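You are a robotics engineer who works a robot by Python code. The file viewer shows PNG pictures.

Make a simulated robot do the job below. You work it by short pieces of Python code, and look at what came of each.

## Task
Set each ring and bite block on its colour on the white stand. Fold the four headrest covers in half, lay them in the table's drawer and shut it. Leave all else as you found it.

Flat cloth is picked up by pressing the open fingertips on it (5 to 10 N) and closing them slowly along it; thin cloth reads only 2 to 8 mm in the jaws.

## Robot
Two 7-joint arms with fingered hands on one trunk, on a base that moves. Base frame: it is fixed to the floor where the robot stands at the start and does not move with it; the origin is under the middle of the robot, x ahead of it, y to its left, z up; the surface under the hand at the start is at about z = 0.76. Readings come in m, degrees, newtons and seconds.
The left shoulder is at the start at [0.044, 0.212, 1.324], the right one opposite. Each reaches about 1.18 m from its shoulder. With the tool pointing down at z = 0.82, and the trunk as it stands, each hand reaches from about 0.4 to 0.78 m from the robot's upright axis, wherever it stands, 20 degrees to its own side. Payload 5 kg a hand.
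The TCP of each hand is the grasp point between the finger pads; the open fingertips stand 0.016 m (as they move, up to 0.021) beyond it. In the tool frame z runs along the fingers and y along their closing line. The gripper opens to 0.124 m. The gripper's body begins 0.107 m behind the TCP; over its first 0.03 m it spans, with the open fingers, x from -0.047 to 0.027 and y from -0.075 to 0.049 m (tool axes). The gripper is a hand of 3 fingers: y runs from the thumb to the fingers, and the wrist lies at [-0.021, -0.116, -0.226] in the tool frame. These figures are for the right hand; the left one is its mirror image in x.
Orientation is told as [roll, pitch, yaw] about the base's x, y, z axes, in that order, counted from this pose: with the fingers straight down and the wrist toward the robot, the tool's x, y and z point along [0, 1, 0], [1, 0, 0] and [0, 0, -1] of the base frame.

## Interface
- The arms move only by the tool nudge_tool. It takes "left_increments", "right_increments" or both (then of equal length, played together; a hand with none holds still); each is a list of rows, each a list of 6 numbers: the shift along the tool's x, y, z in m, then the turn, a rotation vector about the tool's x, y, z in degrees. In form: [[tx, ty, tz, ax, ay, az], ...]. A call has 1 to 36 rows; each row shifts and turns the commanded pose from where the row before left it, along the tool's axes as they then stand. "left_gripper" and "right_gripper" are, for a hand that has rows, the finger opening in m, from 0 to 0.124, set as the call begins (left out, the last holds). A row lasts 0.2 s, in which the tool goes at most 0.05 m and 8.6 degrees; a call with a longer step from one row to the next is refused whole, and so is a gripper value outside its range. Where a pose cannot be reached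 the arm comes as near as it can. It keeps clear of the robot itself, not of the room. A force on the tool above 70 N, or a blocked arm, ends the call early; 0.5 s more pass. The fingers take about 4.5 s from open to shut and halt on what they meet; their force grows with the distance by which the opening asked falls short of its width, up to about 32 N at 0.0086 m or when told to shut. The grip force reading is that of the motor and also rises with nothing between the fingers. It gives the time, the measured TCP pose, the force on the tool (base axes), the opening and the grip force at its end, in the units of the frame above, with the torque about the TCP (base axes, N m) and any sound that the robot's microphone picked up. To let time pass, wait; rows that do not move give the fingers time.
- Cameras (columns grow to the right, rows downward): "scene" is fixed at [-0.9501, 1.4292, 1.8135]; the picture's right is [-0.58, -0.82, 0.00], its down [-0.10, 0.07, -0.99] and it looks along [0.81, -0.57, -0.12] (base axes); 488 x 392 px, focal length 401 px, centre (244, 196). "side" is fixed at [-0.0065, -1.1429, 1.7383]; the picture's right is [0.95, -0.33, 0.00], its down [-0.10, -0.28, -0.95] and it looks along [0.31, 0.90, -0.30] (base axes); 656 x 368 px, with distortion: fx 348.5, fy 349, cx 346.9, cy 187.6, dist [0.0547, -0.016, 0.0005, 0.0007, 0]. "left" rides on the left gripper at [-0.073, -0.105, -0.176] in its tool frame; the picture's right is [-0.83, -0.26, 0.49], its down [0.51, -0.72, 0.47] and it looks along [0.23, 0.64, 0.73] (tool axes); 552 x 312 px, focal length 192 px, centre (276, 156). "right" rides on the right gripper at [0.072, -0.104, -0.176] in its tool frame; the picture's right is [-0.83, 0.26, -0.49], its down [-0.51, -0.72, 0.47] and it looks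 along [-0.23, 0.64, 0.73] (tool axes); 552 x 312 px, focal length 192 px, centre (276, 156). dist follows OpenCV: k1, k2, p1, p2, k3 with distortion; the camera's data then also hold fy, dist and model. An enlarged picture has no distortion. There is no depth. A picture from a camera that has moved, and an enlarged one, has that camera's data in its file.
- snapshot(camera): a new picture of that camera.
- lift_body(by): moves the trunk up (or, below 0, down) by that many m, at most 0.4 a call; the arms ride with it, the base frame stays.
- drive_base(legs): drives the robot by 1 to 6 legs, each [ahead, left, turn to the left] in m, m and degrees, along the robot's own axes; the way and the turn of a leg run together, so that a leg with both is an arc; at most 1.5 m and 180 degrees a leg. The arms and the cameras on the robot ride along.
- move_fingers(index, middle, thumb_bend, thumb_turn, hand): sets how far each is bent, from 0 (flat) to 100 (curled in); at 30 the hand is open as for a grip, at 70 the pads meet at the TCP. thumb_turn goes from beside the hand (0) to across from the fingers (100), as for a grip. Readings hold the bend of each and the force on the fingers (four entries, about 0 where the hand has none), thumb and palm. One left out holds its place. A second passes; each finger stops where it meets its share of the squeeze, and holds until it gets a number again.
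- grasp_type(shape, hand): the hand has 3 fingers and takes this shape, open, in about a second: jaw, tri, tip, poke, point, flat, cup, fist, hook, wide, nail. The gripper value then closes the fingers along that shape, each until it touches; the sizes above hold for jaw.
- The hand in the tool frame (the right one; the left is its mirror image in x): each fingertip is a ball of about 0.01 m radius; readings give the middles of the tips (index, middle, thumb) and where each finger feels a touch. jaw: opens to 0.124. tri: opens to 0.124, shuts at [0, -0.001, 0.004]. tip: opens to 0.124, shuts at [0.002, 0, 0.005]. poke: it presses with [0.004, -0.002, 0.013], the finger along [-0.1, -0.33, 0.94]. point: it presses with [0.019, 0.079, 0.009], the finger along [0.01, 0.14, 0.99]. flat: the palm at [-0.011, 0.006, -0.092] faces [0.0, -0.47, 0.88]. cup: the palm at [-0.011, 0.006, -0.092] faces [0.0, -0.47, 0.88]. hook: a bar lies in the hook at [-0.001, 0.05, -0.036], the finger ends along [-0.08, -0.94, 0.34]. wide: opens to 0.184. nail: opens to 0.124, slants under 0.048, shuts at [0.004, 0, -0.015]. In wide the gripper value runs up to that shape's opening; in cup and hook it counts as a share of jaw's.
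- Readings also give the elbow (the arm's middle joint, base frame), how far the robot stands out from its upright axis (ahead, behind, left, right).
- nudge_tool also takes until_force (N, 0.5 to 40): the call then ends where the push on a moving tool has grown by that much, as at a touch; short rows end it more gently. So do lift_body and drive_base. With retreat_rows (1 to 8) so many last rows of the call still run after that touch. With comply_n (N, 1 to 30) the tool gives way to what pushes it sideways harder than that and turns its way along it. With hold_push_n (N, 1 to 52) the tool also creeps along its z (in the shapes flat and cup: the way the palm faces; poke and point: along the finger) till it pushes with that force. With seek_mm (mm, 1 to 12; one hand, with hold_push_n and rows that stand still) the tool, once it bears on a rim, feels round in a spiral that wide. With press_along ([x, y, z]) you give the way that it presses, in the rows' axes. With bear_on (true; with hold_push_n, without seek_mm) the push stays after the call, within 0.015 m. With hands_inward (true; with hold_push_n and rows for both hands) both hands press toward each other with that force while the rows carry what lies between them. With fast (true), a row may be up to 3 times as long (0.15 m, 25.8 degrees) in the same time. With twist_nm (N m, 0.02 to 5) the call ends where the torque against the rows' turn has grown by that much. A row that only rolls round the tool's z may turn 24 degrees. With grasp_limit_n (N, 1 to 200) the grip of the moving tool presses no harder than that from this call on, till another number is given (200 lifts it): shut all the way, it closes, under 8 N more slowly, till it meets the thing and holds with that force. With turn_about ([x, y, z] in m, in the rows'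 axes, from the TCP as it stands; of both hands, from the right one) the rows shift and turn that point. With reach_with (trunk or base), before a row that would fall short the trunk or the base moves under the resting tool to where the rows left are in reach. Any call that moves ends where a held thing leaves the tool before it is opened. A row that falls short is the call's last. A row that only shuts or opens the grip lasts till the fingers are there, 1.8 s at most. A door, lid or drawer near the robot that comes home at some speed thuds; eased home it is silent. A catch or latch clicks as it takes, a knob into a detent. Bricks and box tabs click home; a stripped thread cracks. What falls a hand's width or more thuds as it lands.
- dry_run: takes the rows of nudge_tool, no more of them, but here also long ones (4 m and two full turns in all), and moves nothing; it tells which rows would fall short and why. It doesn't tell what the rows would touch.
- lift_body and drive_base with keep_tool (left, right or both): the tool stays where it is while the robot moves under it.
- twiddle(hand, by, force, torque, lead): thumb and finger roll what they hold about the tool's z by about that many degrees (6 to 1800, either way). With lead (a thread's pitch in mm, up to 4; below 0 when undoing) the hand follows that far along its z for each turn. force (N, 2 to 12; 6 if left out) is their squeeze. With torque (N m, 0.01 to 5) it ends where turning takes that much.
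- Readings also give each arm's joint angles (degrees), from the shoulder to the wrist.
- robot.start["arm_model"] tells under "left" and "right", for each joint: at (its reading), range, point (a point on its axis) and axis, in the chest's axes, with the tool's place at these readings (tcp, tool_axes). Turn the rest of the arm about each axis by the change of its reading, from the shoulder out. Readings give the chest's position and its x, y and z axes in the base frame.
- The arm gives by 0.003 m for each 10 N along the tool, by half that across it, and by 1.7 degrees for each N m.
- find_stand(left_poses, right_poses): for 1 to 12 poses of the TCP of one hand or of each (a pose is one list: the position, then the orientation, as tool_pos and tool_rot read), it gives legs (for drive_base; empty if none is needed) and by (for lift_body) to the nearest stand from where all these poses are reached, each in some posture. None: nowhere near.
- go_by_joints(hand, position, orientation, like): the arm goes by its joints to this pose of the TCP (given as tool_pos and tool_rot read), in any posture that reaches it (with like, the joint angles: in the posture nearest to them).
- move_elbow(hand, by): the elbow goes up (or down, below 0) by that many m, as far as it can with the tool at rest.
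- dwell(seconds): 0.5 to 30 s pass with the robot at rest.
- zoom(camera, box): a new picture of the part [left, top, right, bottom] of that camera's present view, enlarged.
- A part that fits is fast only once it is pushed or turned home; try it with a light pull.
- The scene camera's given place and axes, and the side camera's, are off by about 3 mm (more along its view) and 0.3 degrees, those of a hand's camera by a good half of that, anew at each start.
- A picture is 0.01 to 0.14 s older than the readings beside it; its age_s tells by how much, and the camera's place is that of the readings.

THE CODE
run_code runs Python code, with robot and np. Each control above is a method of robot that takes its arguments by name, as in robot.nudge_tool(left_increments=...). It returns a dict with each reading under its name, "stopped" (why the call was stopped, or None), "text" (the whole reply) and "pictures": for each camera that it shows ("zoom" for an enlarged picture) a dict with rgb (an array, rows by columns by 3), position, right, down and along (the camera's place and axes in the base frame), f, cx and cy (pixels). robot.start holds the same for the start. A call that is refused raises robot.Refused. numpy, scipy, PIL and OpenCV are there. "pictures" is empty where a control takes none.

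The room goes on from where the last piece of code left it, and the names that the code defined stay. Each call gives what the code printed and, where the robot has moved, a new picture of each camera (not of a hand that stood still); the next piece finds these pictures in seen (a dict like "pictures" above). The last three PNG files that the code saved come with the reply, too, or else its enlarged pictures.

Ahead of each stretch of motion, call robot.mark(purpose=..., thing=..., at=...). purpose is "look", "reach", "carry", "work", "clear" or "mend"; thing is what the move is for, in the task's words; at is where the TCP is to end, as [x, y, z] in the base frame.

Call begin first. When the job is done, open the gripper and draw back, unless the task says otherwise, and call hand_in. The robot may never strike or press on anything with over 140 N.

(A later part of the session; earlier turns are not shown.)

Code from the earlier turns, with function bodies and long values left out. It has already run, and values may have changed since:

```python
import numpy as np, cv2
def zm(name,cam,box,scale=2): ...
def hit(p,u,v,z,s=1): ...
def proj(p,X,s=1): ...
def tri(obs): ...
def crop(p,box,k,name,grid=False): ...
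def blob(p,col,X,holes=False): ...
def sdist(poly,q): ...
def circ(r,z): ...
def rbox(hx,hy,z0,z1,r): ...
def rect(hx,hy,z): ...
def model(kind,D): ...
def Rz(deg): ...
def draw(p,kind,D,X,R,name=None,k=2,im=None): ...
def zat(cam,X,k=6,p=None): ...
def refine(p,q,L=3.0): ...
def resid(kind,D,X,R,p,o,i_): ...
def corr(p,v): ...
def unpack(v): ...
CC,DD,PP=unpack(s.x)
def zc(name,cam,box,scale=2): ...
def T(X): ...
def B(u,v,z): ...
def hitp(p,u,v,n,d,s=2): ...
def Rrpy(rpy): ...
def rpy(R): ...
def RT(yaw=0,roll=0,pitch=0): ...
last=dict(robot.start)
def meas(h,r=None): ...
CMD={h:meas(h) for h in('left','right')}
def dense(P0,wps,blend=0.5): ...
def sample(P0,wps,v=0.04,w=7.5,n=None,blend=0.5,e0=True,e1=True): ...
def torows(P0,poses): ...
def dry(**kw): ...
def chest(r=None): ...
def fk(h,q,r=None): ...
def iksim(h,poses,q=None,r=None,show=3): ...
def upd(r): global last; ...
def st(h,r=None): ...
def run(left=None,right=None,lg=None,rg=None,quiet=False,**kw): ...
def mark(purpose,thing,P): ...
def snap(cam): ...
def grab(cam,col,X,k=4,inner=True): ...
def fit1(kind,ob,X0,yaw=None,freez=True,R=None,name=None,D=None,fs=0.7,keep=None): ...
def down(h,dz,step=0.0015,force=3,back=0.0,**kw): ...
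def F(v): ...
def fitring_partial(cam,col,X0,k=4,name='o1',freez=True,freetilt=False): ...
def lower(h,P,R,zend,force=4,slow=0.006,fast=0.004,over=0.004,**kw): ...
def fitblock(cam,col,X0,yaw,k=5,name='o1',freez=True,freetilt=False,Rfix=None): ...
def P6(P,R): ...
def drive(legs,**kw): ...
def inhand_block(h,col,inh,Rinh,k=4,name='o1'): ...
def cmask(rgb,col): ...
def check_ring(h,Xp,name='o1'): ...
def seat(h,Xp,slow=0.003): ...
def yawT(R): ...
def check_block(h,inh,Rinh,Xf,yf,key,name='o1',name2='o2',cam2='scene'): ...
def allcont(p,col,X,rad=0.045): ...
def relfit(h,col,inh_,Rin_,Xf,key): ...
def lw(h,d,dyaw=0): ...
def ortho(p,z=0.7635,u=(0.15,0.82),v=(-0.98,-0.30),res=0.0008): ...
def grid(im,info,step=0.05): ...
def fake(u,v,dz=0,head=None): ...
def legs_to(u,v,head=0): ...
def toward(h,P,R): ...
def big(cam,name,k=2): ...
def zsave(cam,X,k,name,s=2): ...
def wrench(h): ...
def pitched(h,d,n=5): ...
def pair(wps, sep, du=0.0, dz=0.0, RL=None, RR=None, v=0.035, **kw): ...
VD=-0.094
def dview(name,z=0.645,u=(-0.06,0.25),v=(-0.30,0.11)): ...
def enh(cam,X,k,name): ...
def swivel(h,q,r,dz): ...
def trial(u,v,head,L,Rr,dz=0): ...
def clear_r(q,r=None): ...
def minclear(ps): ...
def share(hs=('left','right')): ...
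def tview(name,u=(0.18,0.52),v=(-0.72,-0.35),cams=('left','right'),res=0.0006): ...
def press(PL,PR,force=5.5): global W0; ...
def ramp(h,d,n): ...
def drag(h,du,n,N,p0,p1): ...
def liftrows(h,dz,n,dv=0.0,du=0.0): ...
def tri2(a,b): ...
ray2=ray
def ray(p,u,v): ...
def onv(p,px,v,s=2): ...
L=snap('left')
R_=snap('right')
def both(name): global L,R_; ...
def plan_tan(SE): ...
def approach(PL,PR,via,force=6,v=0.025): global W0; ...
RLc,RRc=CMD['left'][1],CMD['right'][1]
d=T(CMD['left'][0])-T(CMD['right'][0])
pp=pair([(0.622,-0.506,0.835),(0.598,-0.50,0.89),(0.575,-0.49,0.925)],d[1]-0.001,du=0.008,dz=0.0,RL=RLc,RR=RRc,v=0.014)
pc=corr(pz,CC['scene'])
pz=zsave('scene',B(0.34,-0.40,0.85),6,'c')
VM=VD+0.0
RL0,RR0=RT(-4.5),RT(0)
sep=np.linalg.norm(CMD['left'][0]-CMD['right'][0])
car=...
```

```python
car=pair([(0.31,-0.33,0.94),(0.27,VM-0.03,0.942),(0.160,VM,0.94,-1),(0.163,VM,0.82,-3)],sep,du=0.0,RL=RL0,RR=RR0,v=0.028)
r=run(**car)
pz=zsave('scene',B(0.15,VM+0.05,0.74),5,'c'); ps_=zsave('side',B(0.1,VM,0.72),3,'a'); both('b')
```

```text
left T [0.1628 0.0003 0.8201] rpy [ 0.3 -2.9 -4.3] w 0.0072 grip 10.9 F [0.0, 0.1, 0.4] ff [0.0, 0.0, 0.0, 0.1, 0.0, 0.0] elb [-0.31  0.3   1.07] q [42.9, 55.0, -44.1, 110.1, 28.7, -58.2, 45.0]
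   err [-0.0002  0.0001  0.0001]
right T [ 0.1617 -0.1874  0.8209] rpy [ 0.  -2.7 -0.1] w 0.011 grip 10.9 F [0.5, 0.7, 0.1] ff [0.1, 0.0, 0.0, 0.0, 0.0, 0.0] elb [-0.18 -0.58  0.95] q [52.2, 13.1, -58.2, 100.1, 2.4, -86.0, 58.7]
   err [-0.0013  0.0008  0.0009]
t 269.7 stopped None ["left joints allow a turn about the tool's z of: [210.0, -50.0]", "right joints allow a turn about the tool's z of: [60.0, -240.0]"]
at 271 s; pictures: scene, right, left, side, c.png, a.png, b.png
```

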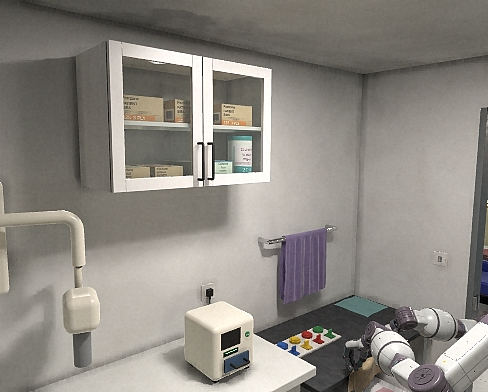

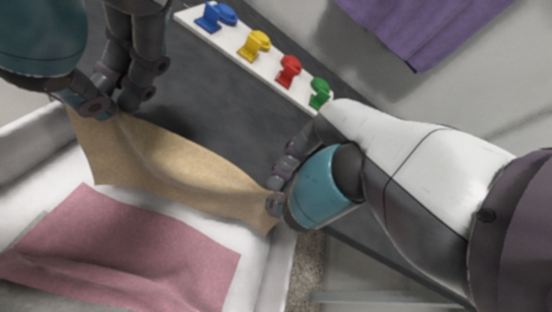

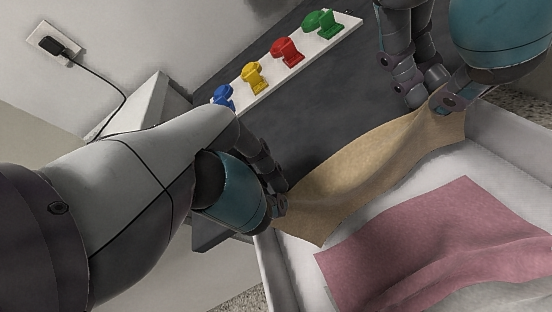

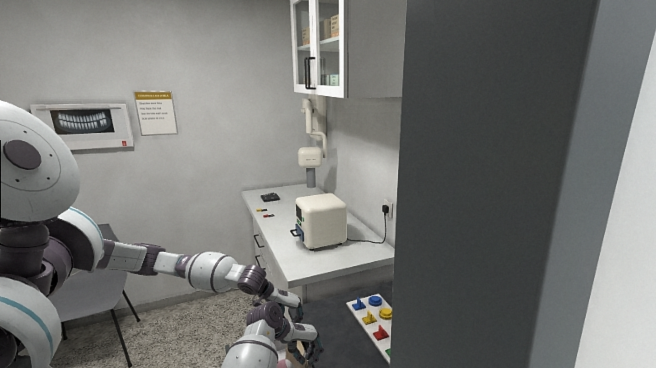

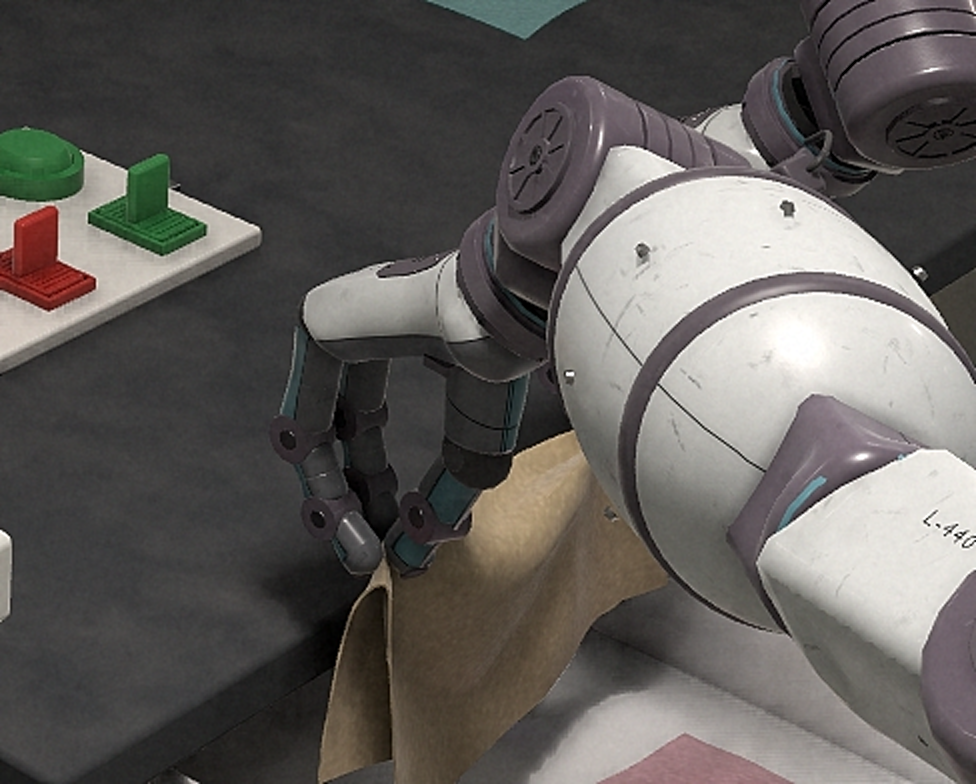

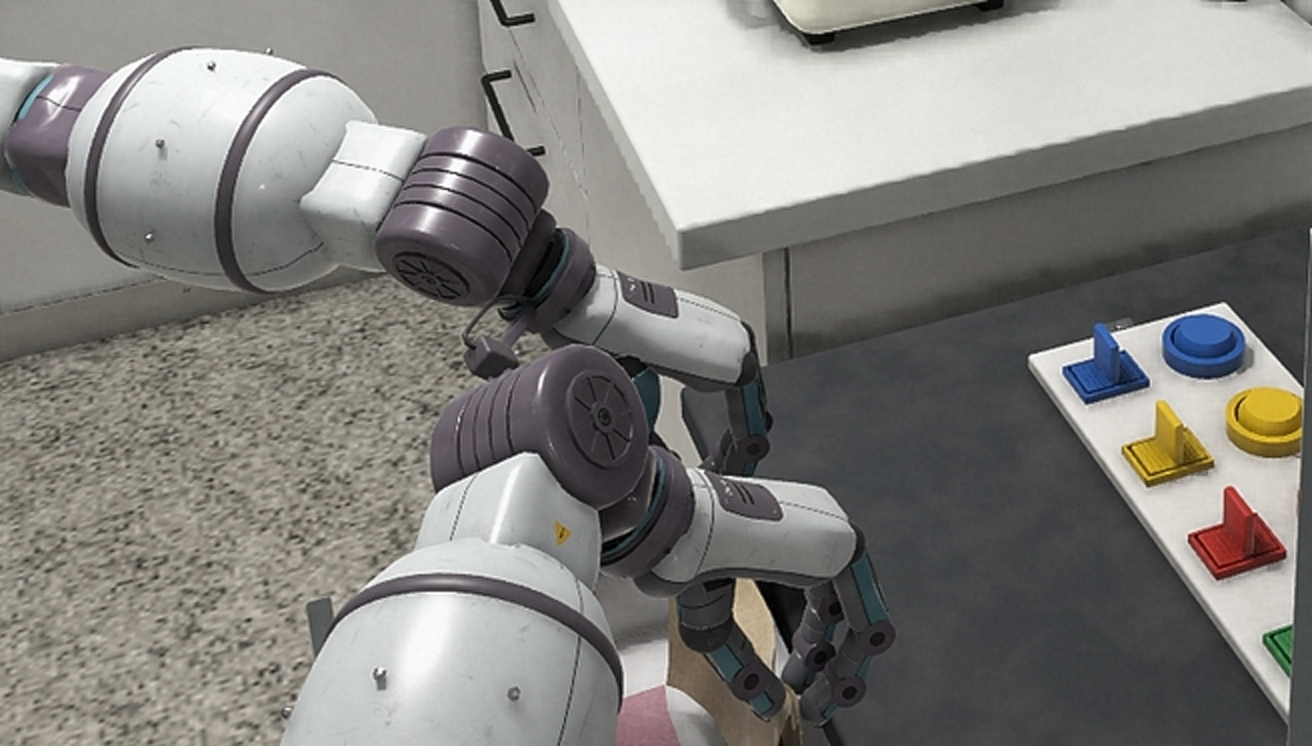

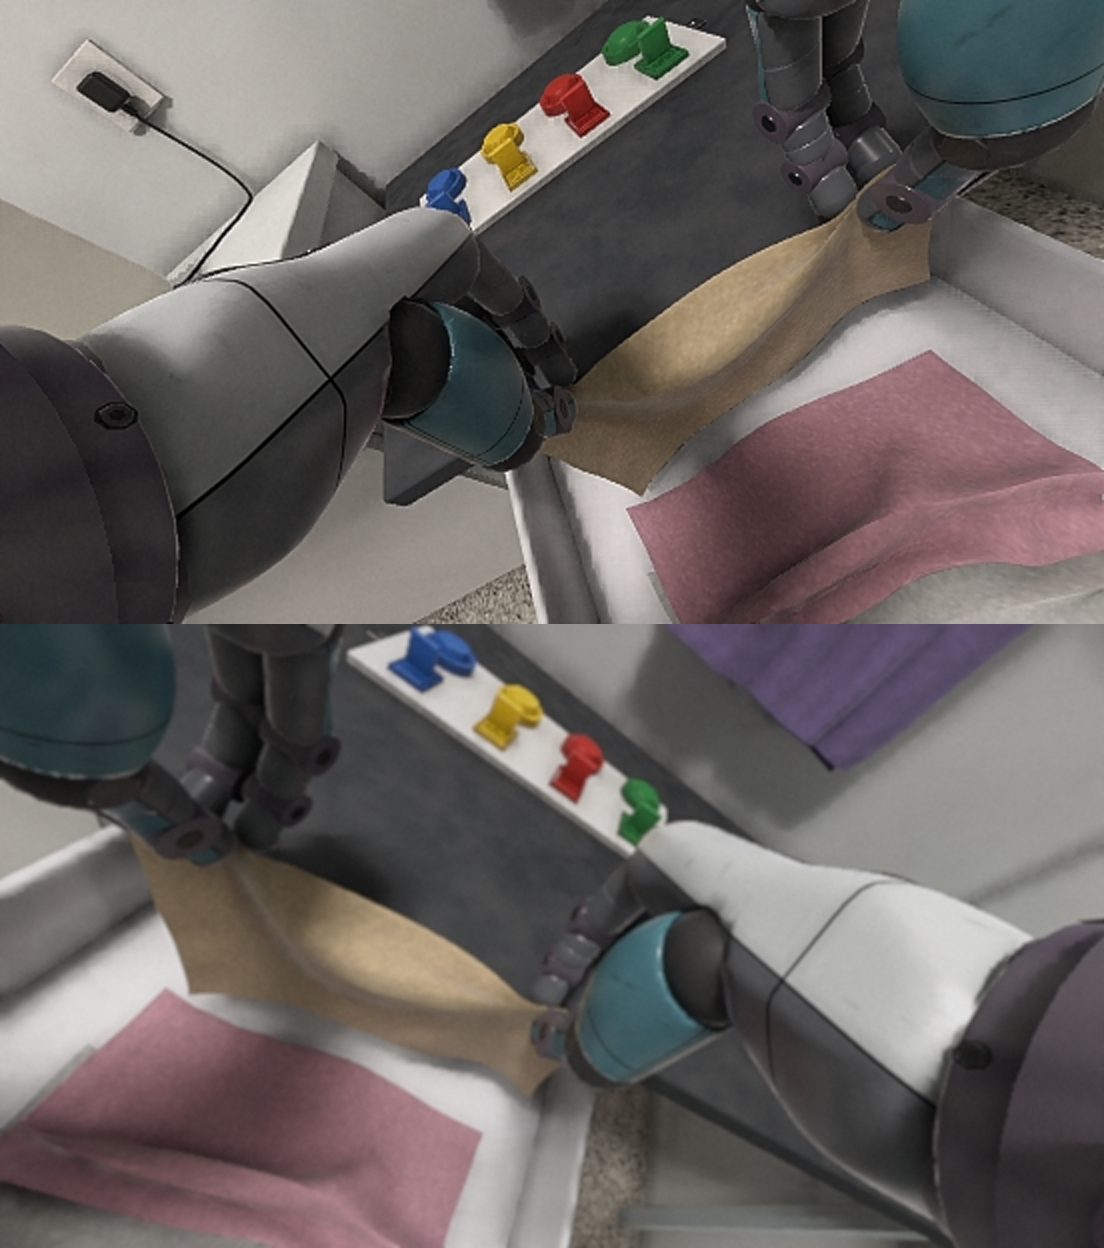

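```python
lay=pair([(0.161,VM,0.80),(0.142,VM,0.781),(0.118,VM,0.757),(0.087,VM,0.726),(0.06,VM,0.70),(0.036,VM,0.686)],sep,RL=CMD['left'][1],RR=CMD['right'][1],v=0.016)
r=run(**lay)
zsave('side',B(0.05,VM,0.70),3,'a'); both('b'); dview('c')
```

```text
left T [0.035  0.0001 0.6861] rpy [ 0.3 -2.9 -4.5] w 0.0072 grip 10.9 F [0.4, 0.2, 0.6] ff [0.0, 0.0, 0.0, 0.0, 0.0, 0.0] elb [-0.41  0.31  1.04] q [23.7, 56.6, -44.0, 112.6, 9.5, -48.0, 56.9]
   err [-0.001  -0.0001  0.0001]
right T [ 0.0349 -0.1882  0.6865] rpy [ 0.1 -2.7 -0.1] w 0.011 grip 10.7 F [0.3, 0.3, 0.2] ff [0.0, 0.1, 0.0, 0.0, 0.0, 0.0] elb [-0.28 -0.61  0.89] q [38.9, 16.6, -65.4, 102.5, -10.5, -79.8, 67.8]
   err [-0.0011  0.      0.0005]
t 274.2 stopped None ["left joints allow a turn about the tool's z of: [40.0, -50.0]", "right joints allow a turn about the tool's z of: [80.0, -260.0]"]
at 274 s; pictures: scene, right, left, side, a.png, b.png, c.png
```

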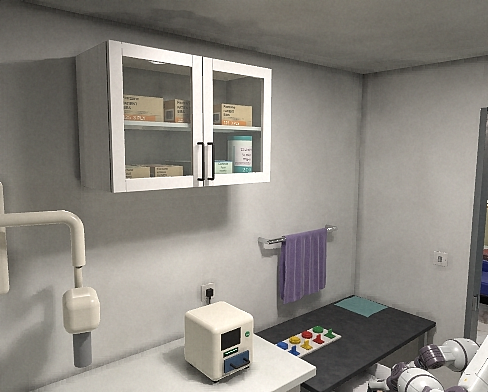

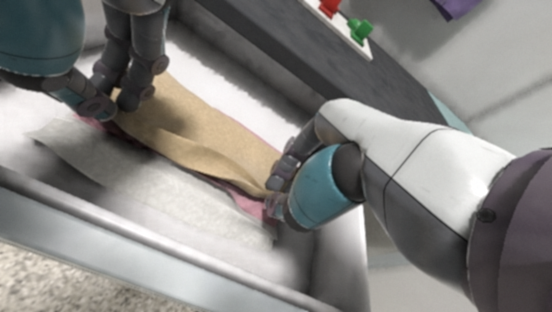

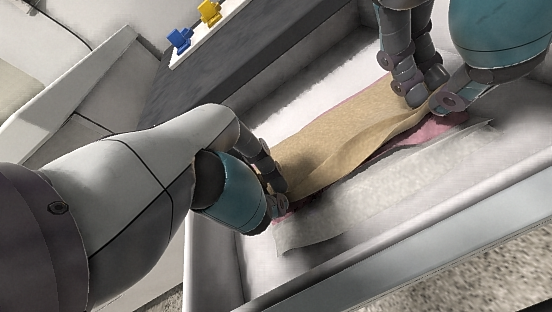

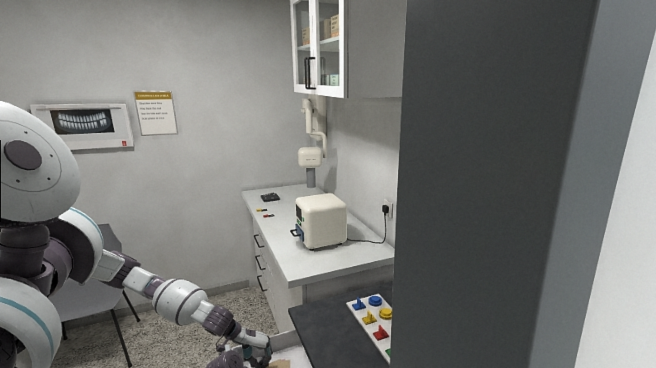

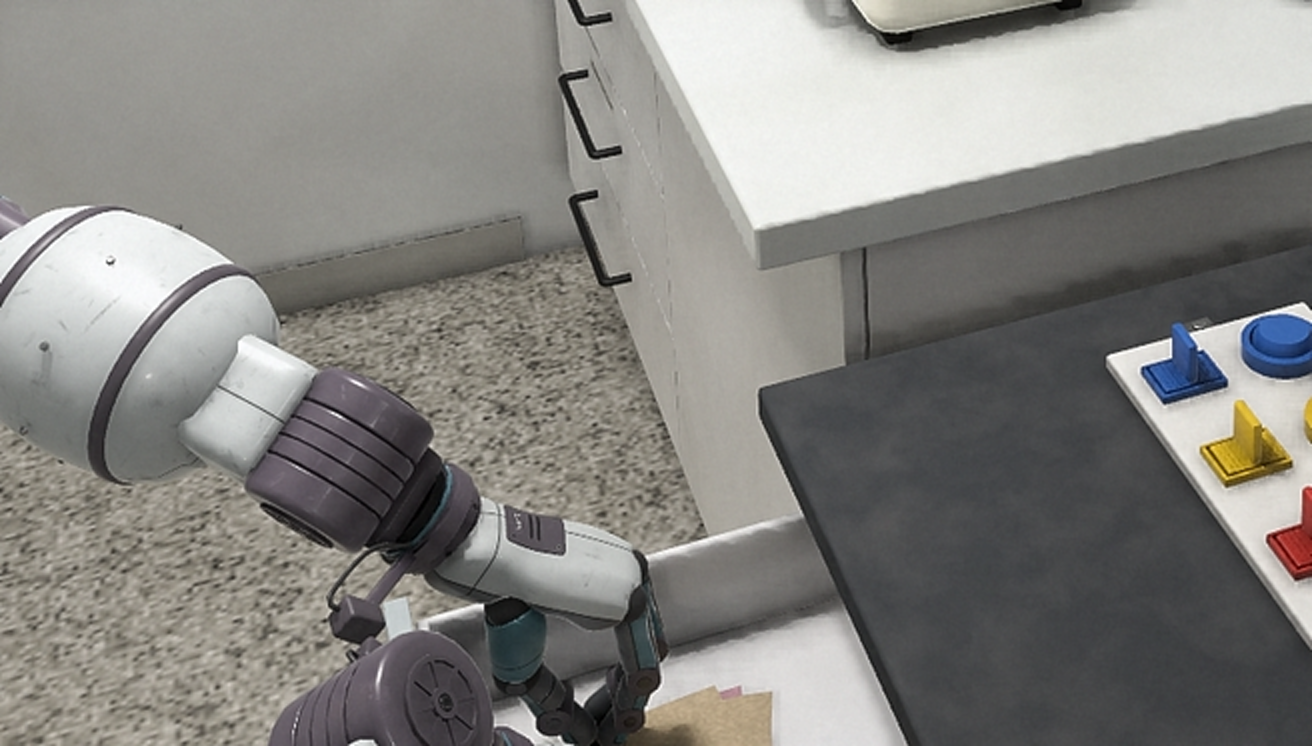

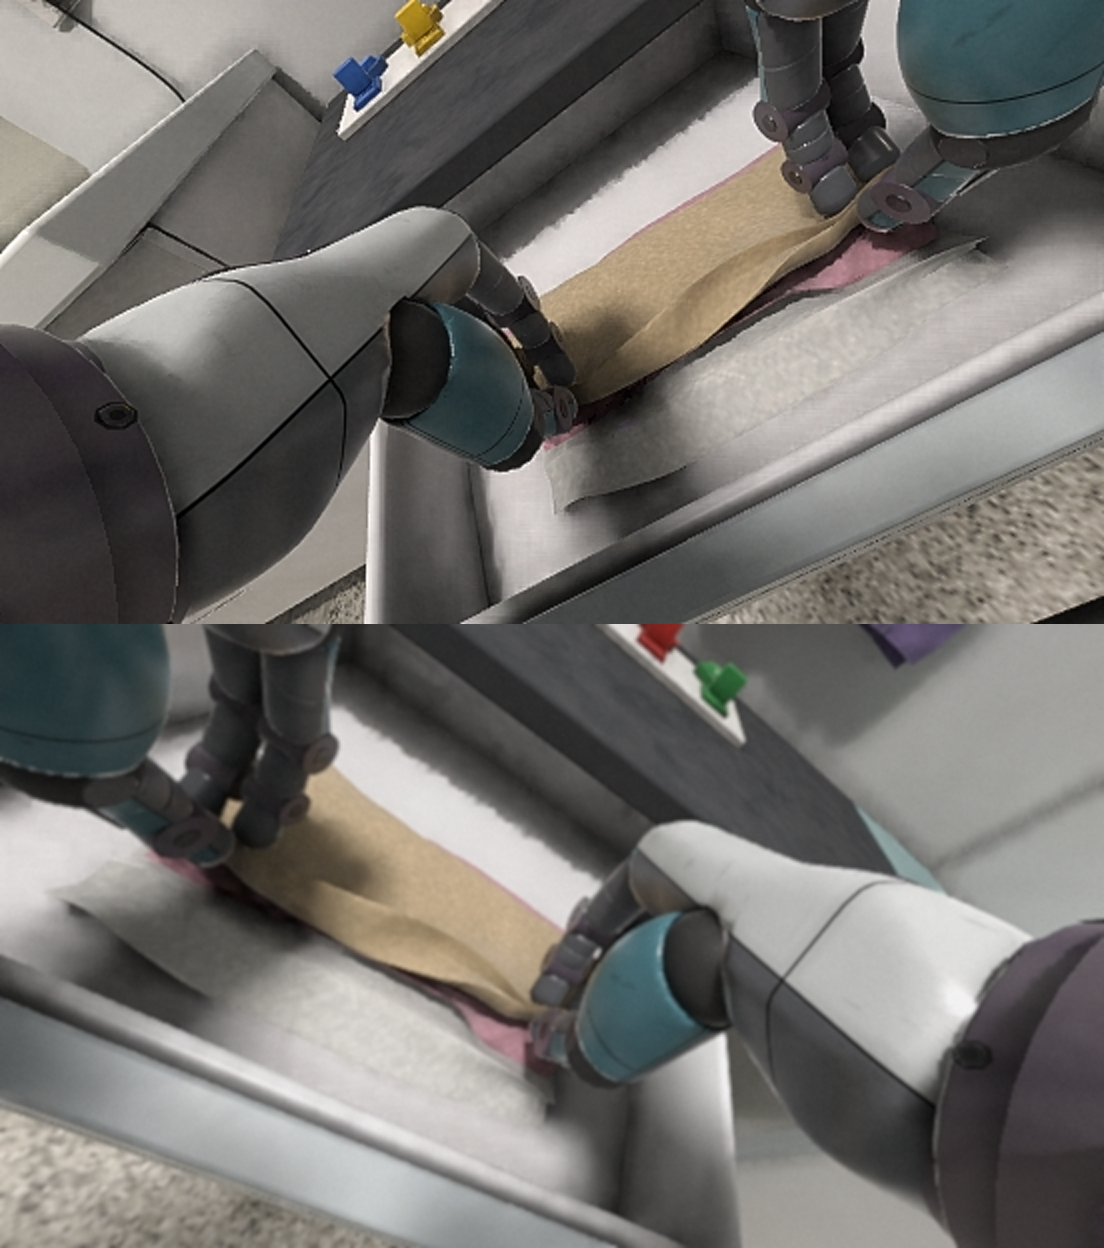

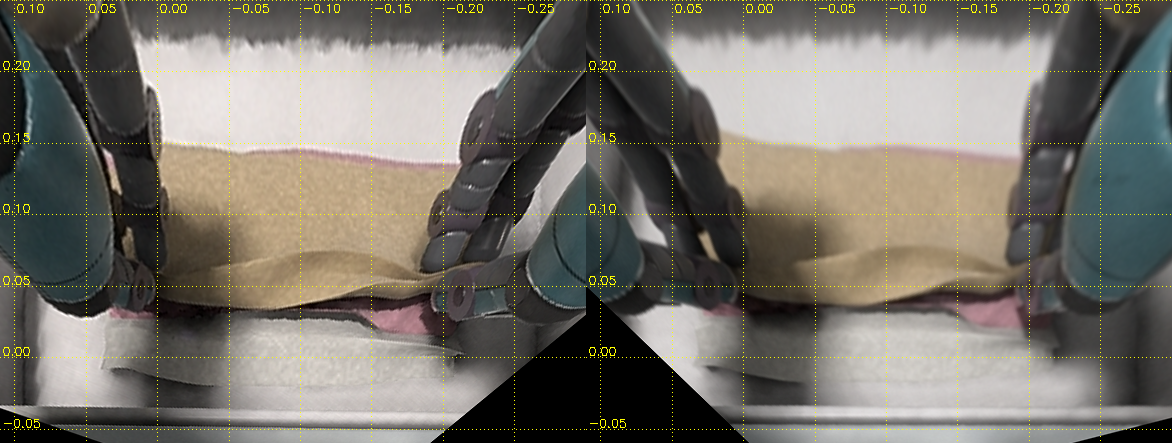

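```python
pz=zsave('side',B(0.13,0.02,0.655),10,'a'); zsave('right',B(0.12,0.02,0.655),4,'b'); zsave('left',B(0.11,-0.19,0.655),4,'c')
print([T(hit(corr(ps_,CC['side']),x,y,0.655,2)).round(3) for x,y in[(0,0)]])
```

```text
[array([-0.293,  1.354,  0.655])]
at 274 s; pictures: a.png, b.png, c.png
```

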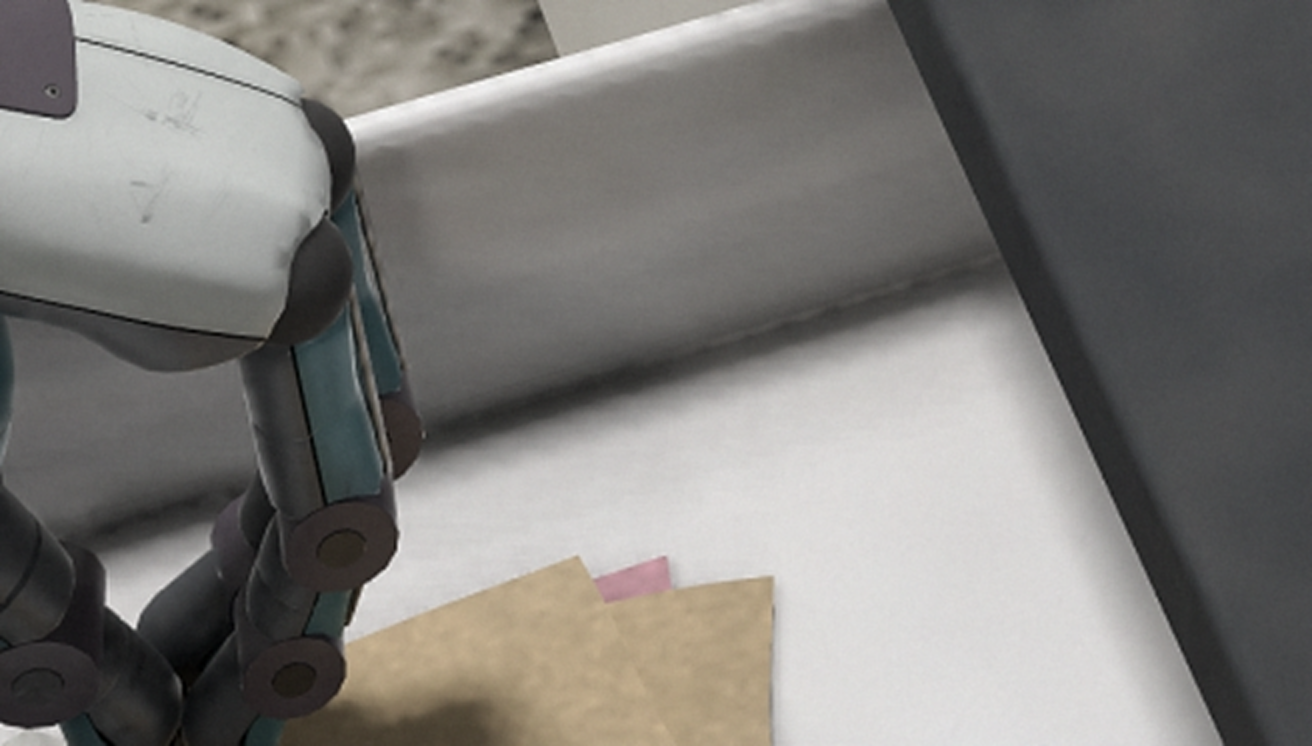

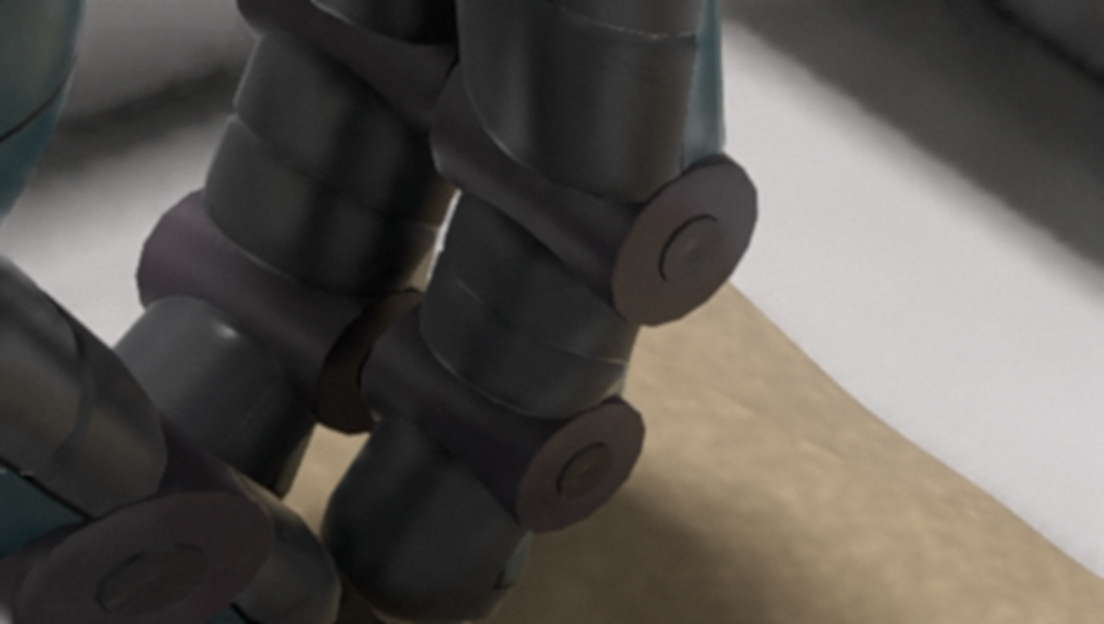

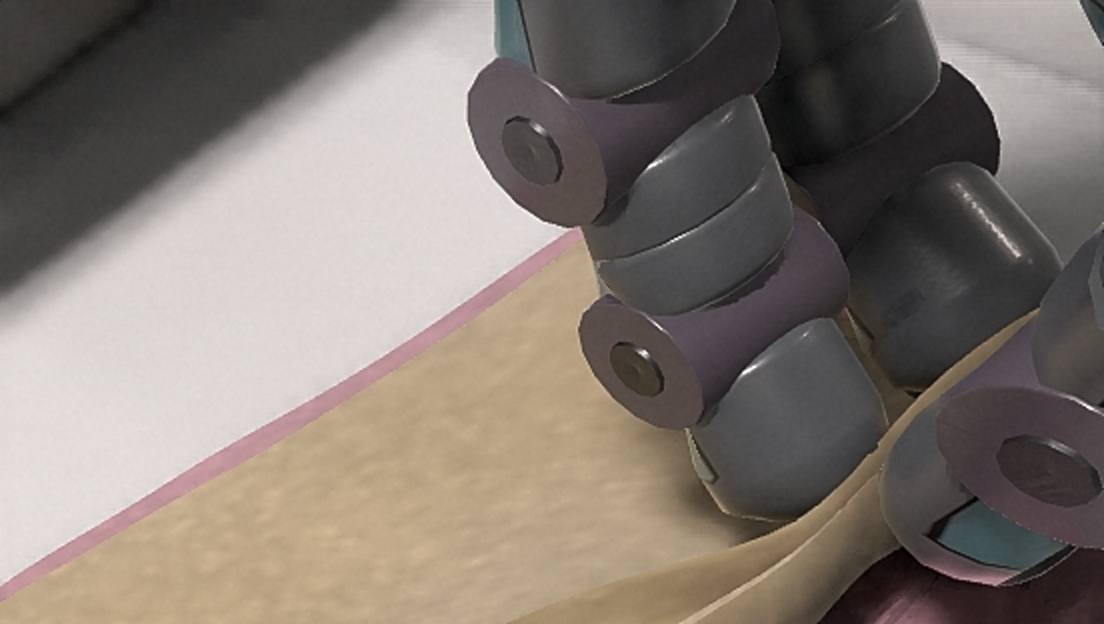

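```python
mark('mend','tan headrest cover',B(0.054,VM,0.686))
pp=pair([(0.075,VM,0.722),(0.112,VM,0.76),(0.136,VM,0.777)],sep,du=0.006,RL=CMD['left'][1],RR=CMD['right'][1],v=0.018)
r=run(**pp)
pz=zsave('side',B(0.13,0.02,0.655),5,'a'); zsave('scene',B(0.15,VM+0.1,0.72),7,'c'); both('b')
```

```text
left T [0.138  0.0004 0.7771] rpy [ 0.3 -2.9 -4.4] w 0.0072 grip 11.3 F [0.2, 0.4, -0.1] ff [0.1, 0.1, 0.0, 0.1, 0.0, 0.0] elb [-0.33  0.3   1.06] q [38.4, 55.0, -44.3, 109.9, 24.3, -55.0, 47.2]
   err [-0.001   0.0001  0.0001]
right T [ 0.1325 -0.1879  0.778 ] rpy [ 0.  -3.4 -0.1] w 0.011 grip 11.2 F [-0.1, 0.5, 0.0] ff [0.0, 0.1, 0.0, 0.0, 0.0, 0.0] elb [-0.21 -0.59  0.93] q [48.7, 14.3, -60.5, 100.7, -1.4, -83.4, 61.6]
   err [-0.0005  0.0004  0.001 ]
t 276.7 stopped None ["left joints allow a turn about the tool's z of: [210.0, -50.0]", "right joints allow a turn about the tool's z of: [60.0, -240.0]"]
at 278 s; pictures: scene, right, left, side, a.png, c.png, b.png
```

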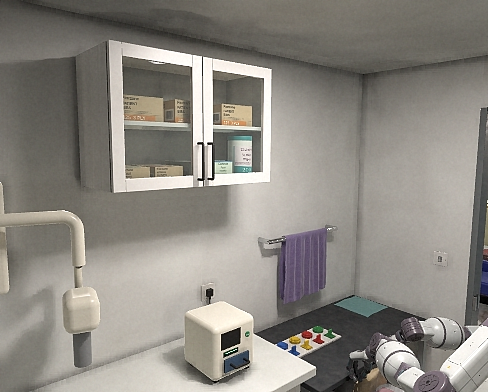

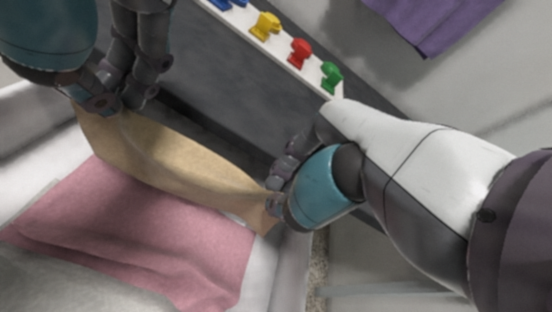

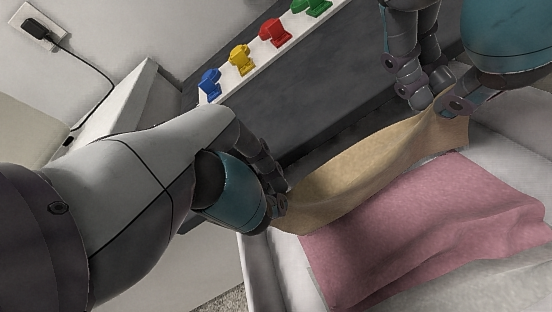

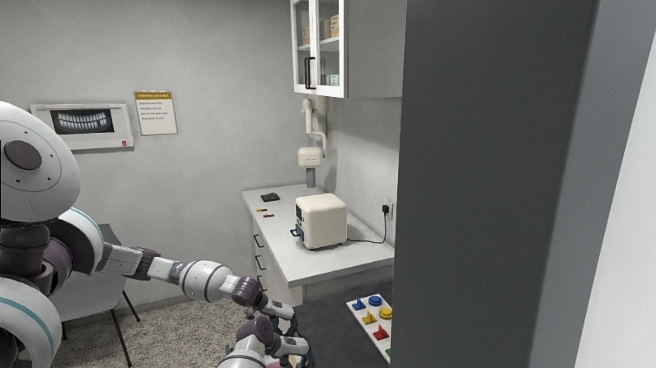

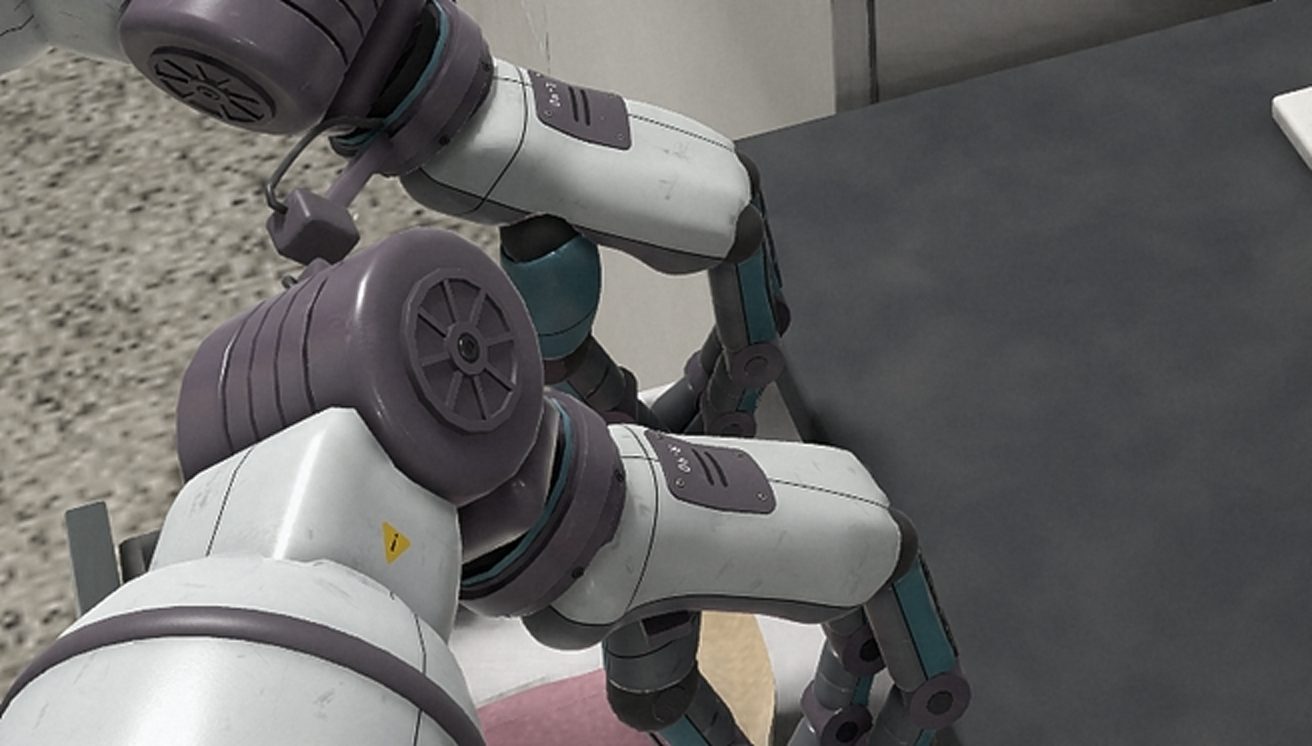

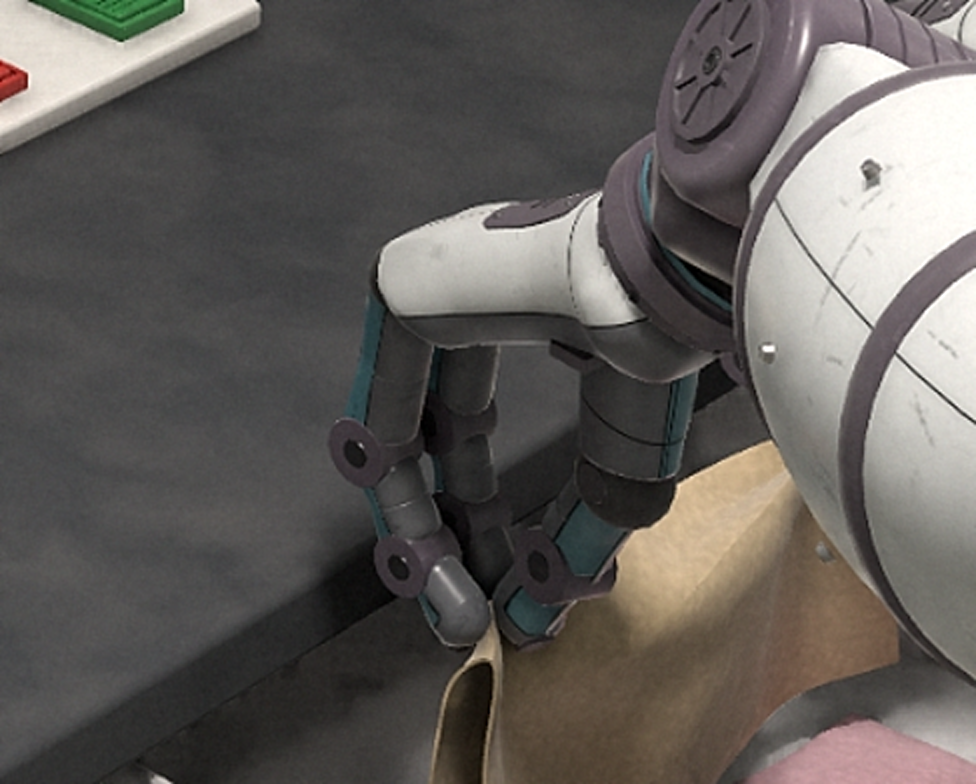

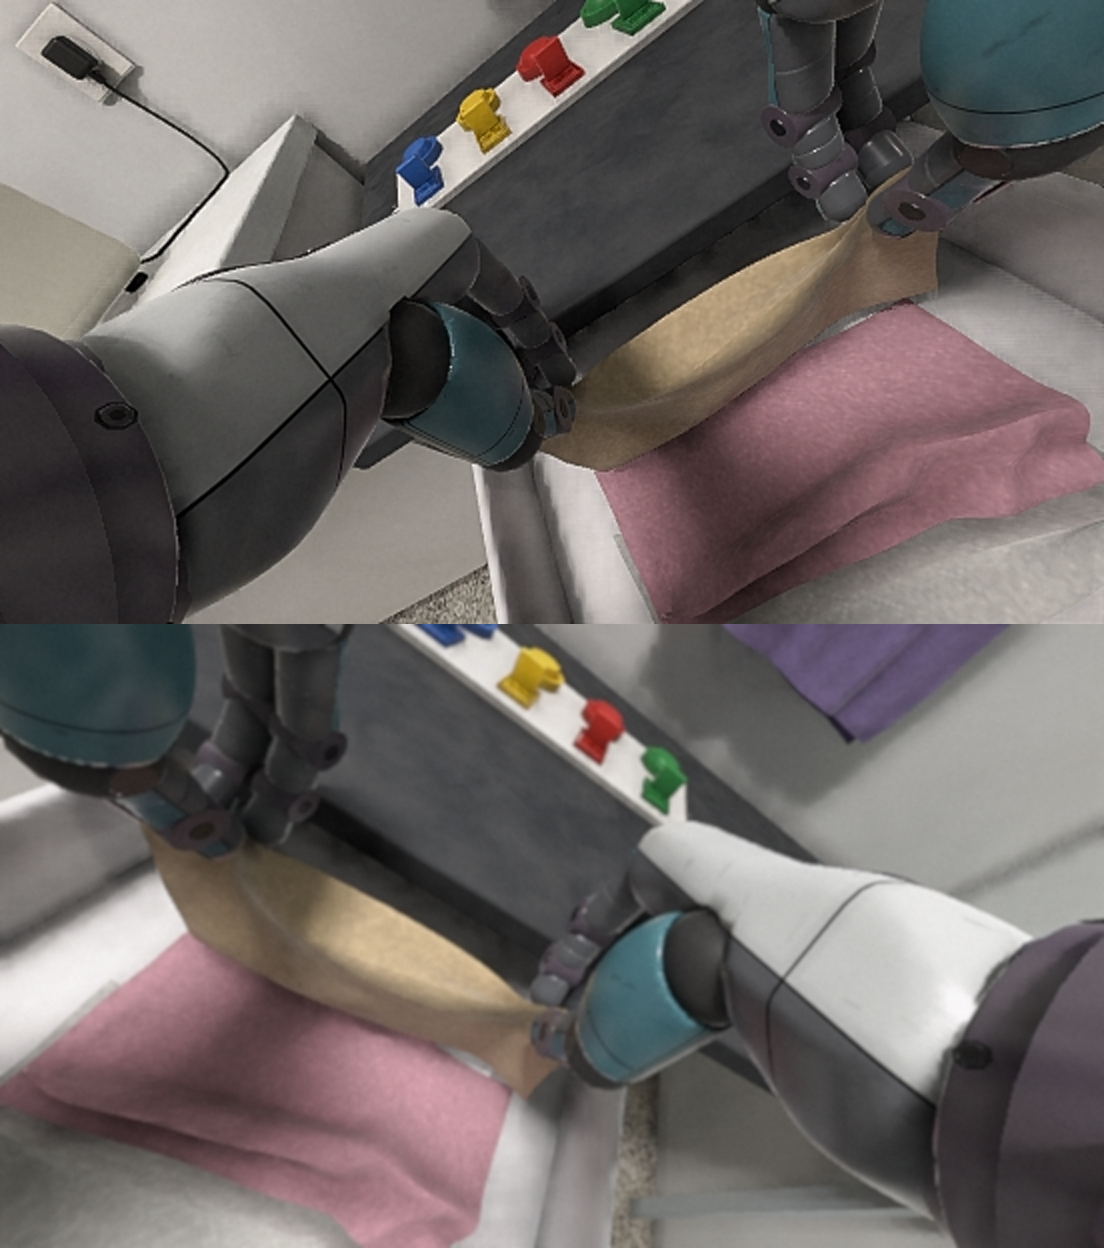

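```python
lay=pair([(0.137,VM,0.763),(0.126,VM,0.748),(0.102,VM,0.724),(0.078,VM,0.702),(0.056,VM,0.687)],sep-0.001,du=0.012,RL=CMD['left'][1],RR=CMD['right'][1],v=0.015)
r=run(**lay)
pz=zsave('side',B(0.13,0.02,0.655),7,'a'); both('b'); dview('c')
```

```text
left T [ 0.0614 -0.0005  0.6868] rpy [ 0.3 -2.9 -4.5] w 0.0072 grip 10.6 F [0.7, 0.2, 0.4] ff [0.1, 0.0, 0.0, 0.0, 0.0, 0.1] elb [-0.39  0.3   1.04] q [26.7, 54.9, -44.6, 109.7, 12.1, -47.9, 54.4]
   err [-0.0006 -0.0002 -0.0002]
right T [ 0.0497 -0.1872  0.6874] rpy [ 0.1 -3.4 -0.1] w 0.011 grip 11.2 F [-0.2, 0.5, 0.1] ff [0.0, 0.1, 0.0, 0.0, 0.0, 0.0] elb [-0.28 -0.6   0.9 ] q [39.7, 16.2, -65.1, 101.0, -10.2, -78.7, 67.6]
   err [-0.0003  0.0006  0.0004]
t 280.3 stopped None ["left joints allow a turn about the tool's z of: [40.0, -50.0]", "right joints allow a turn about the tool's z of: [50.0, -260.0]"]
at 280 s; pictures: scene, right, left, side, a.png, b.png, c.png
```

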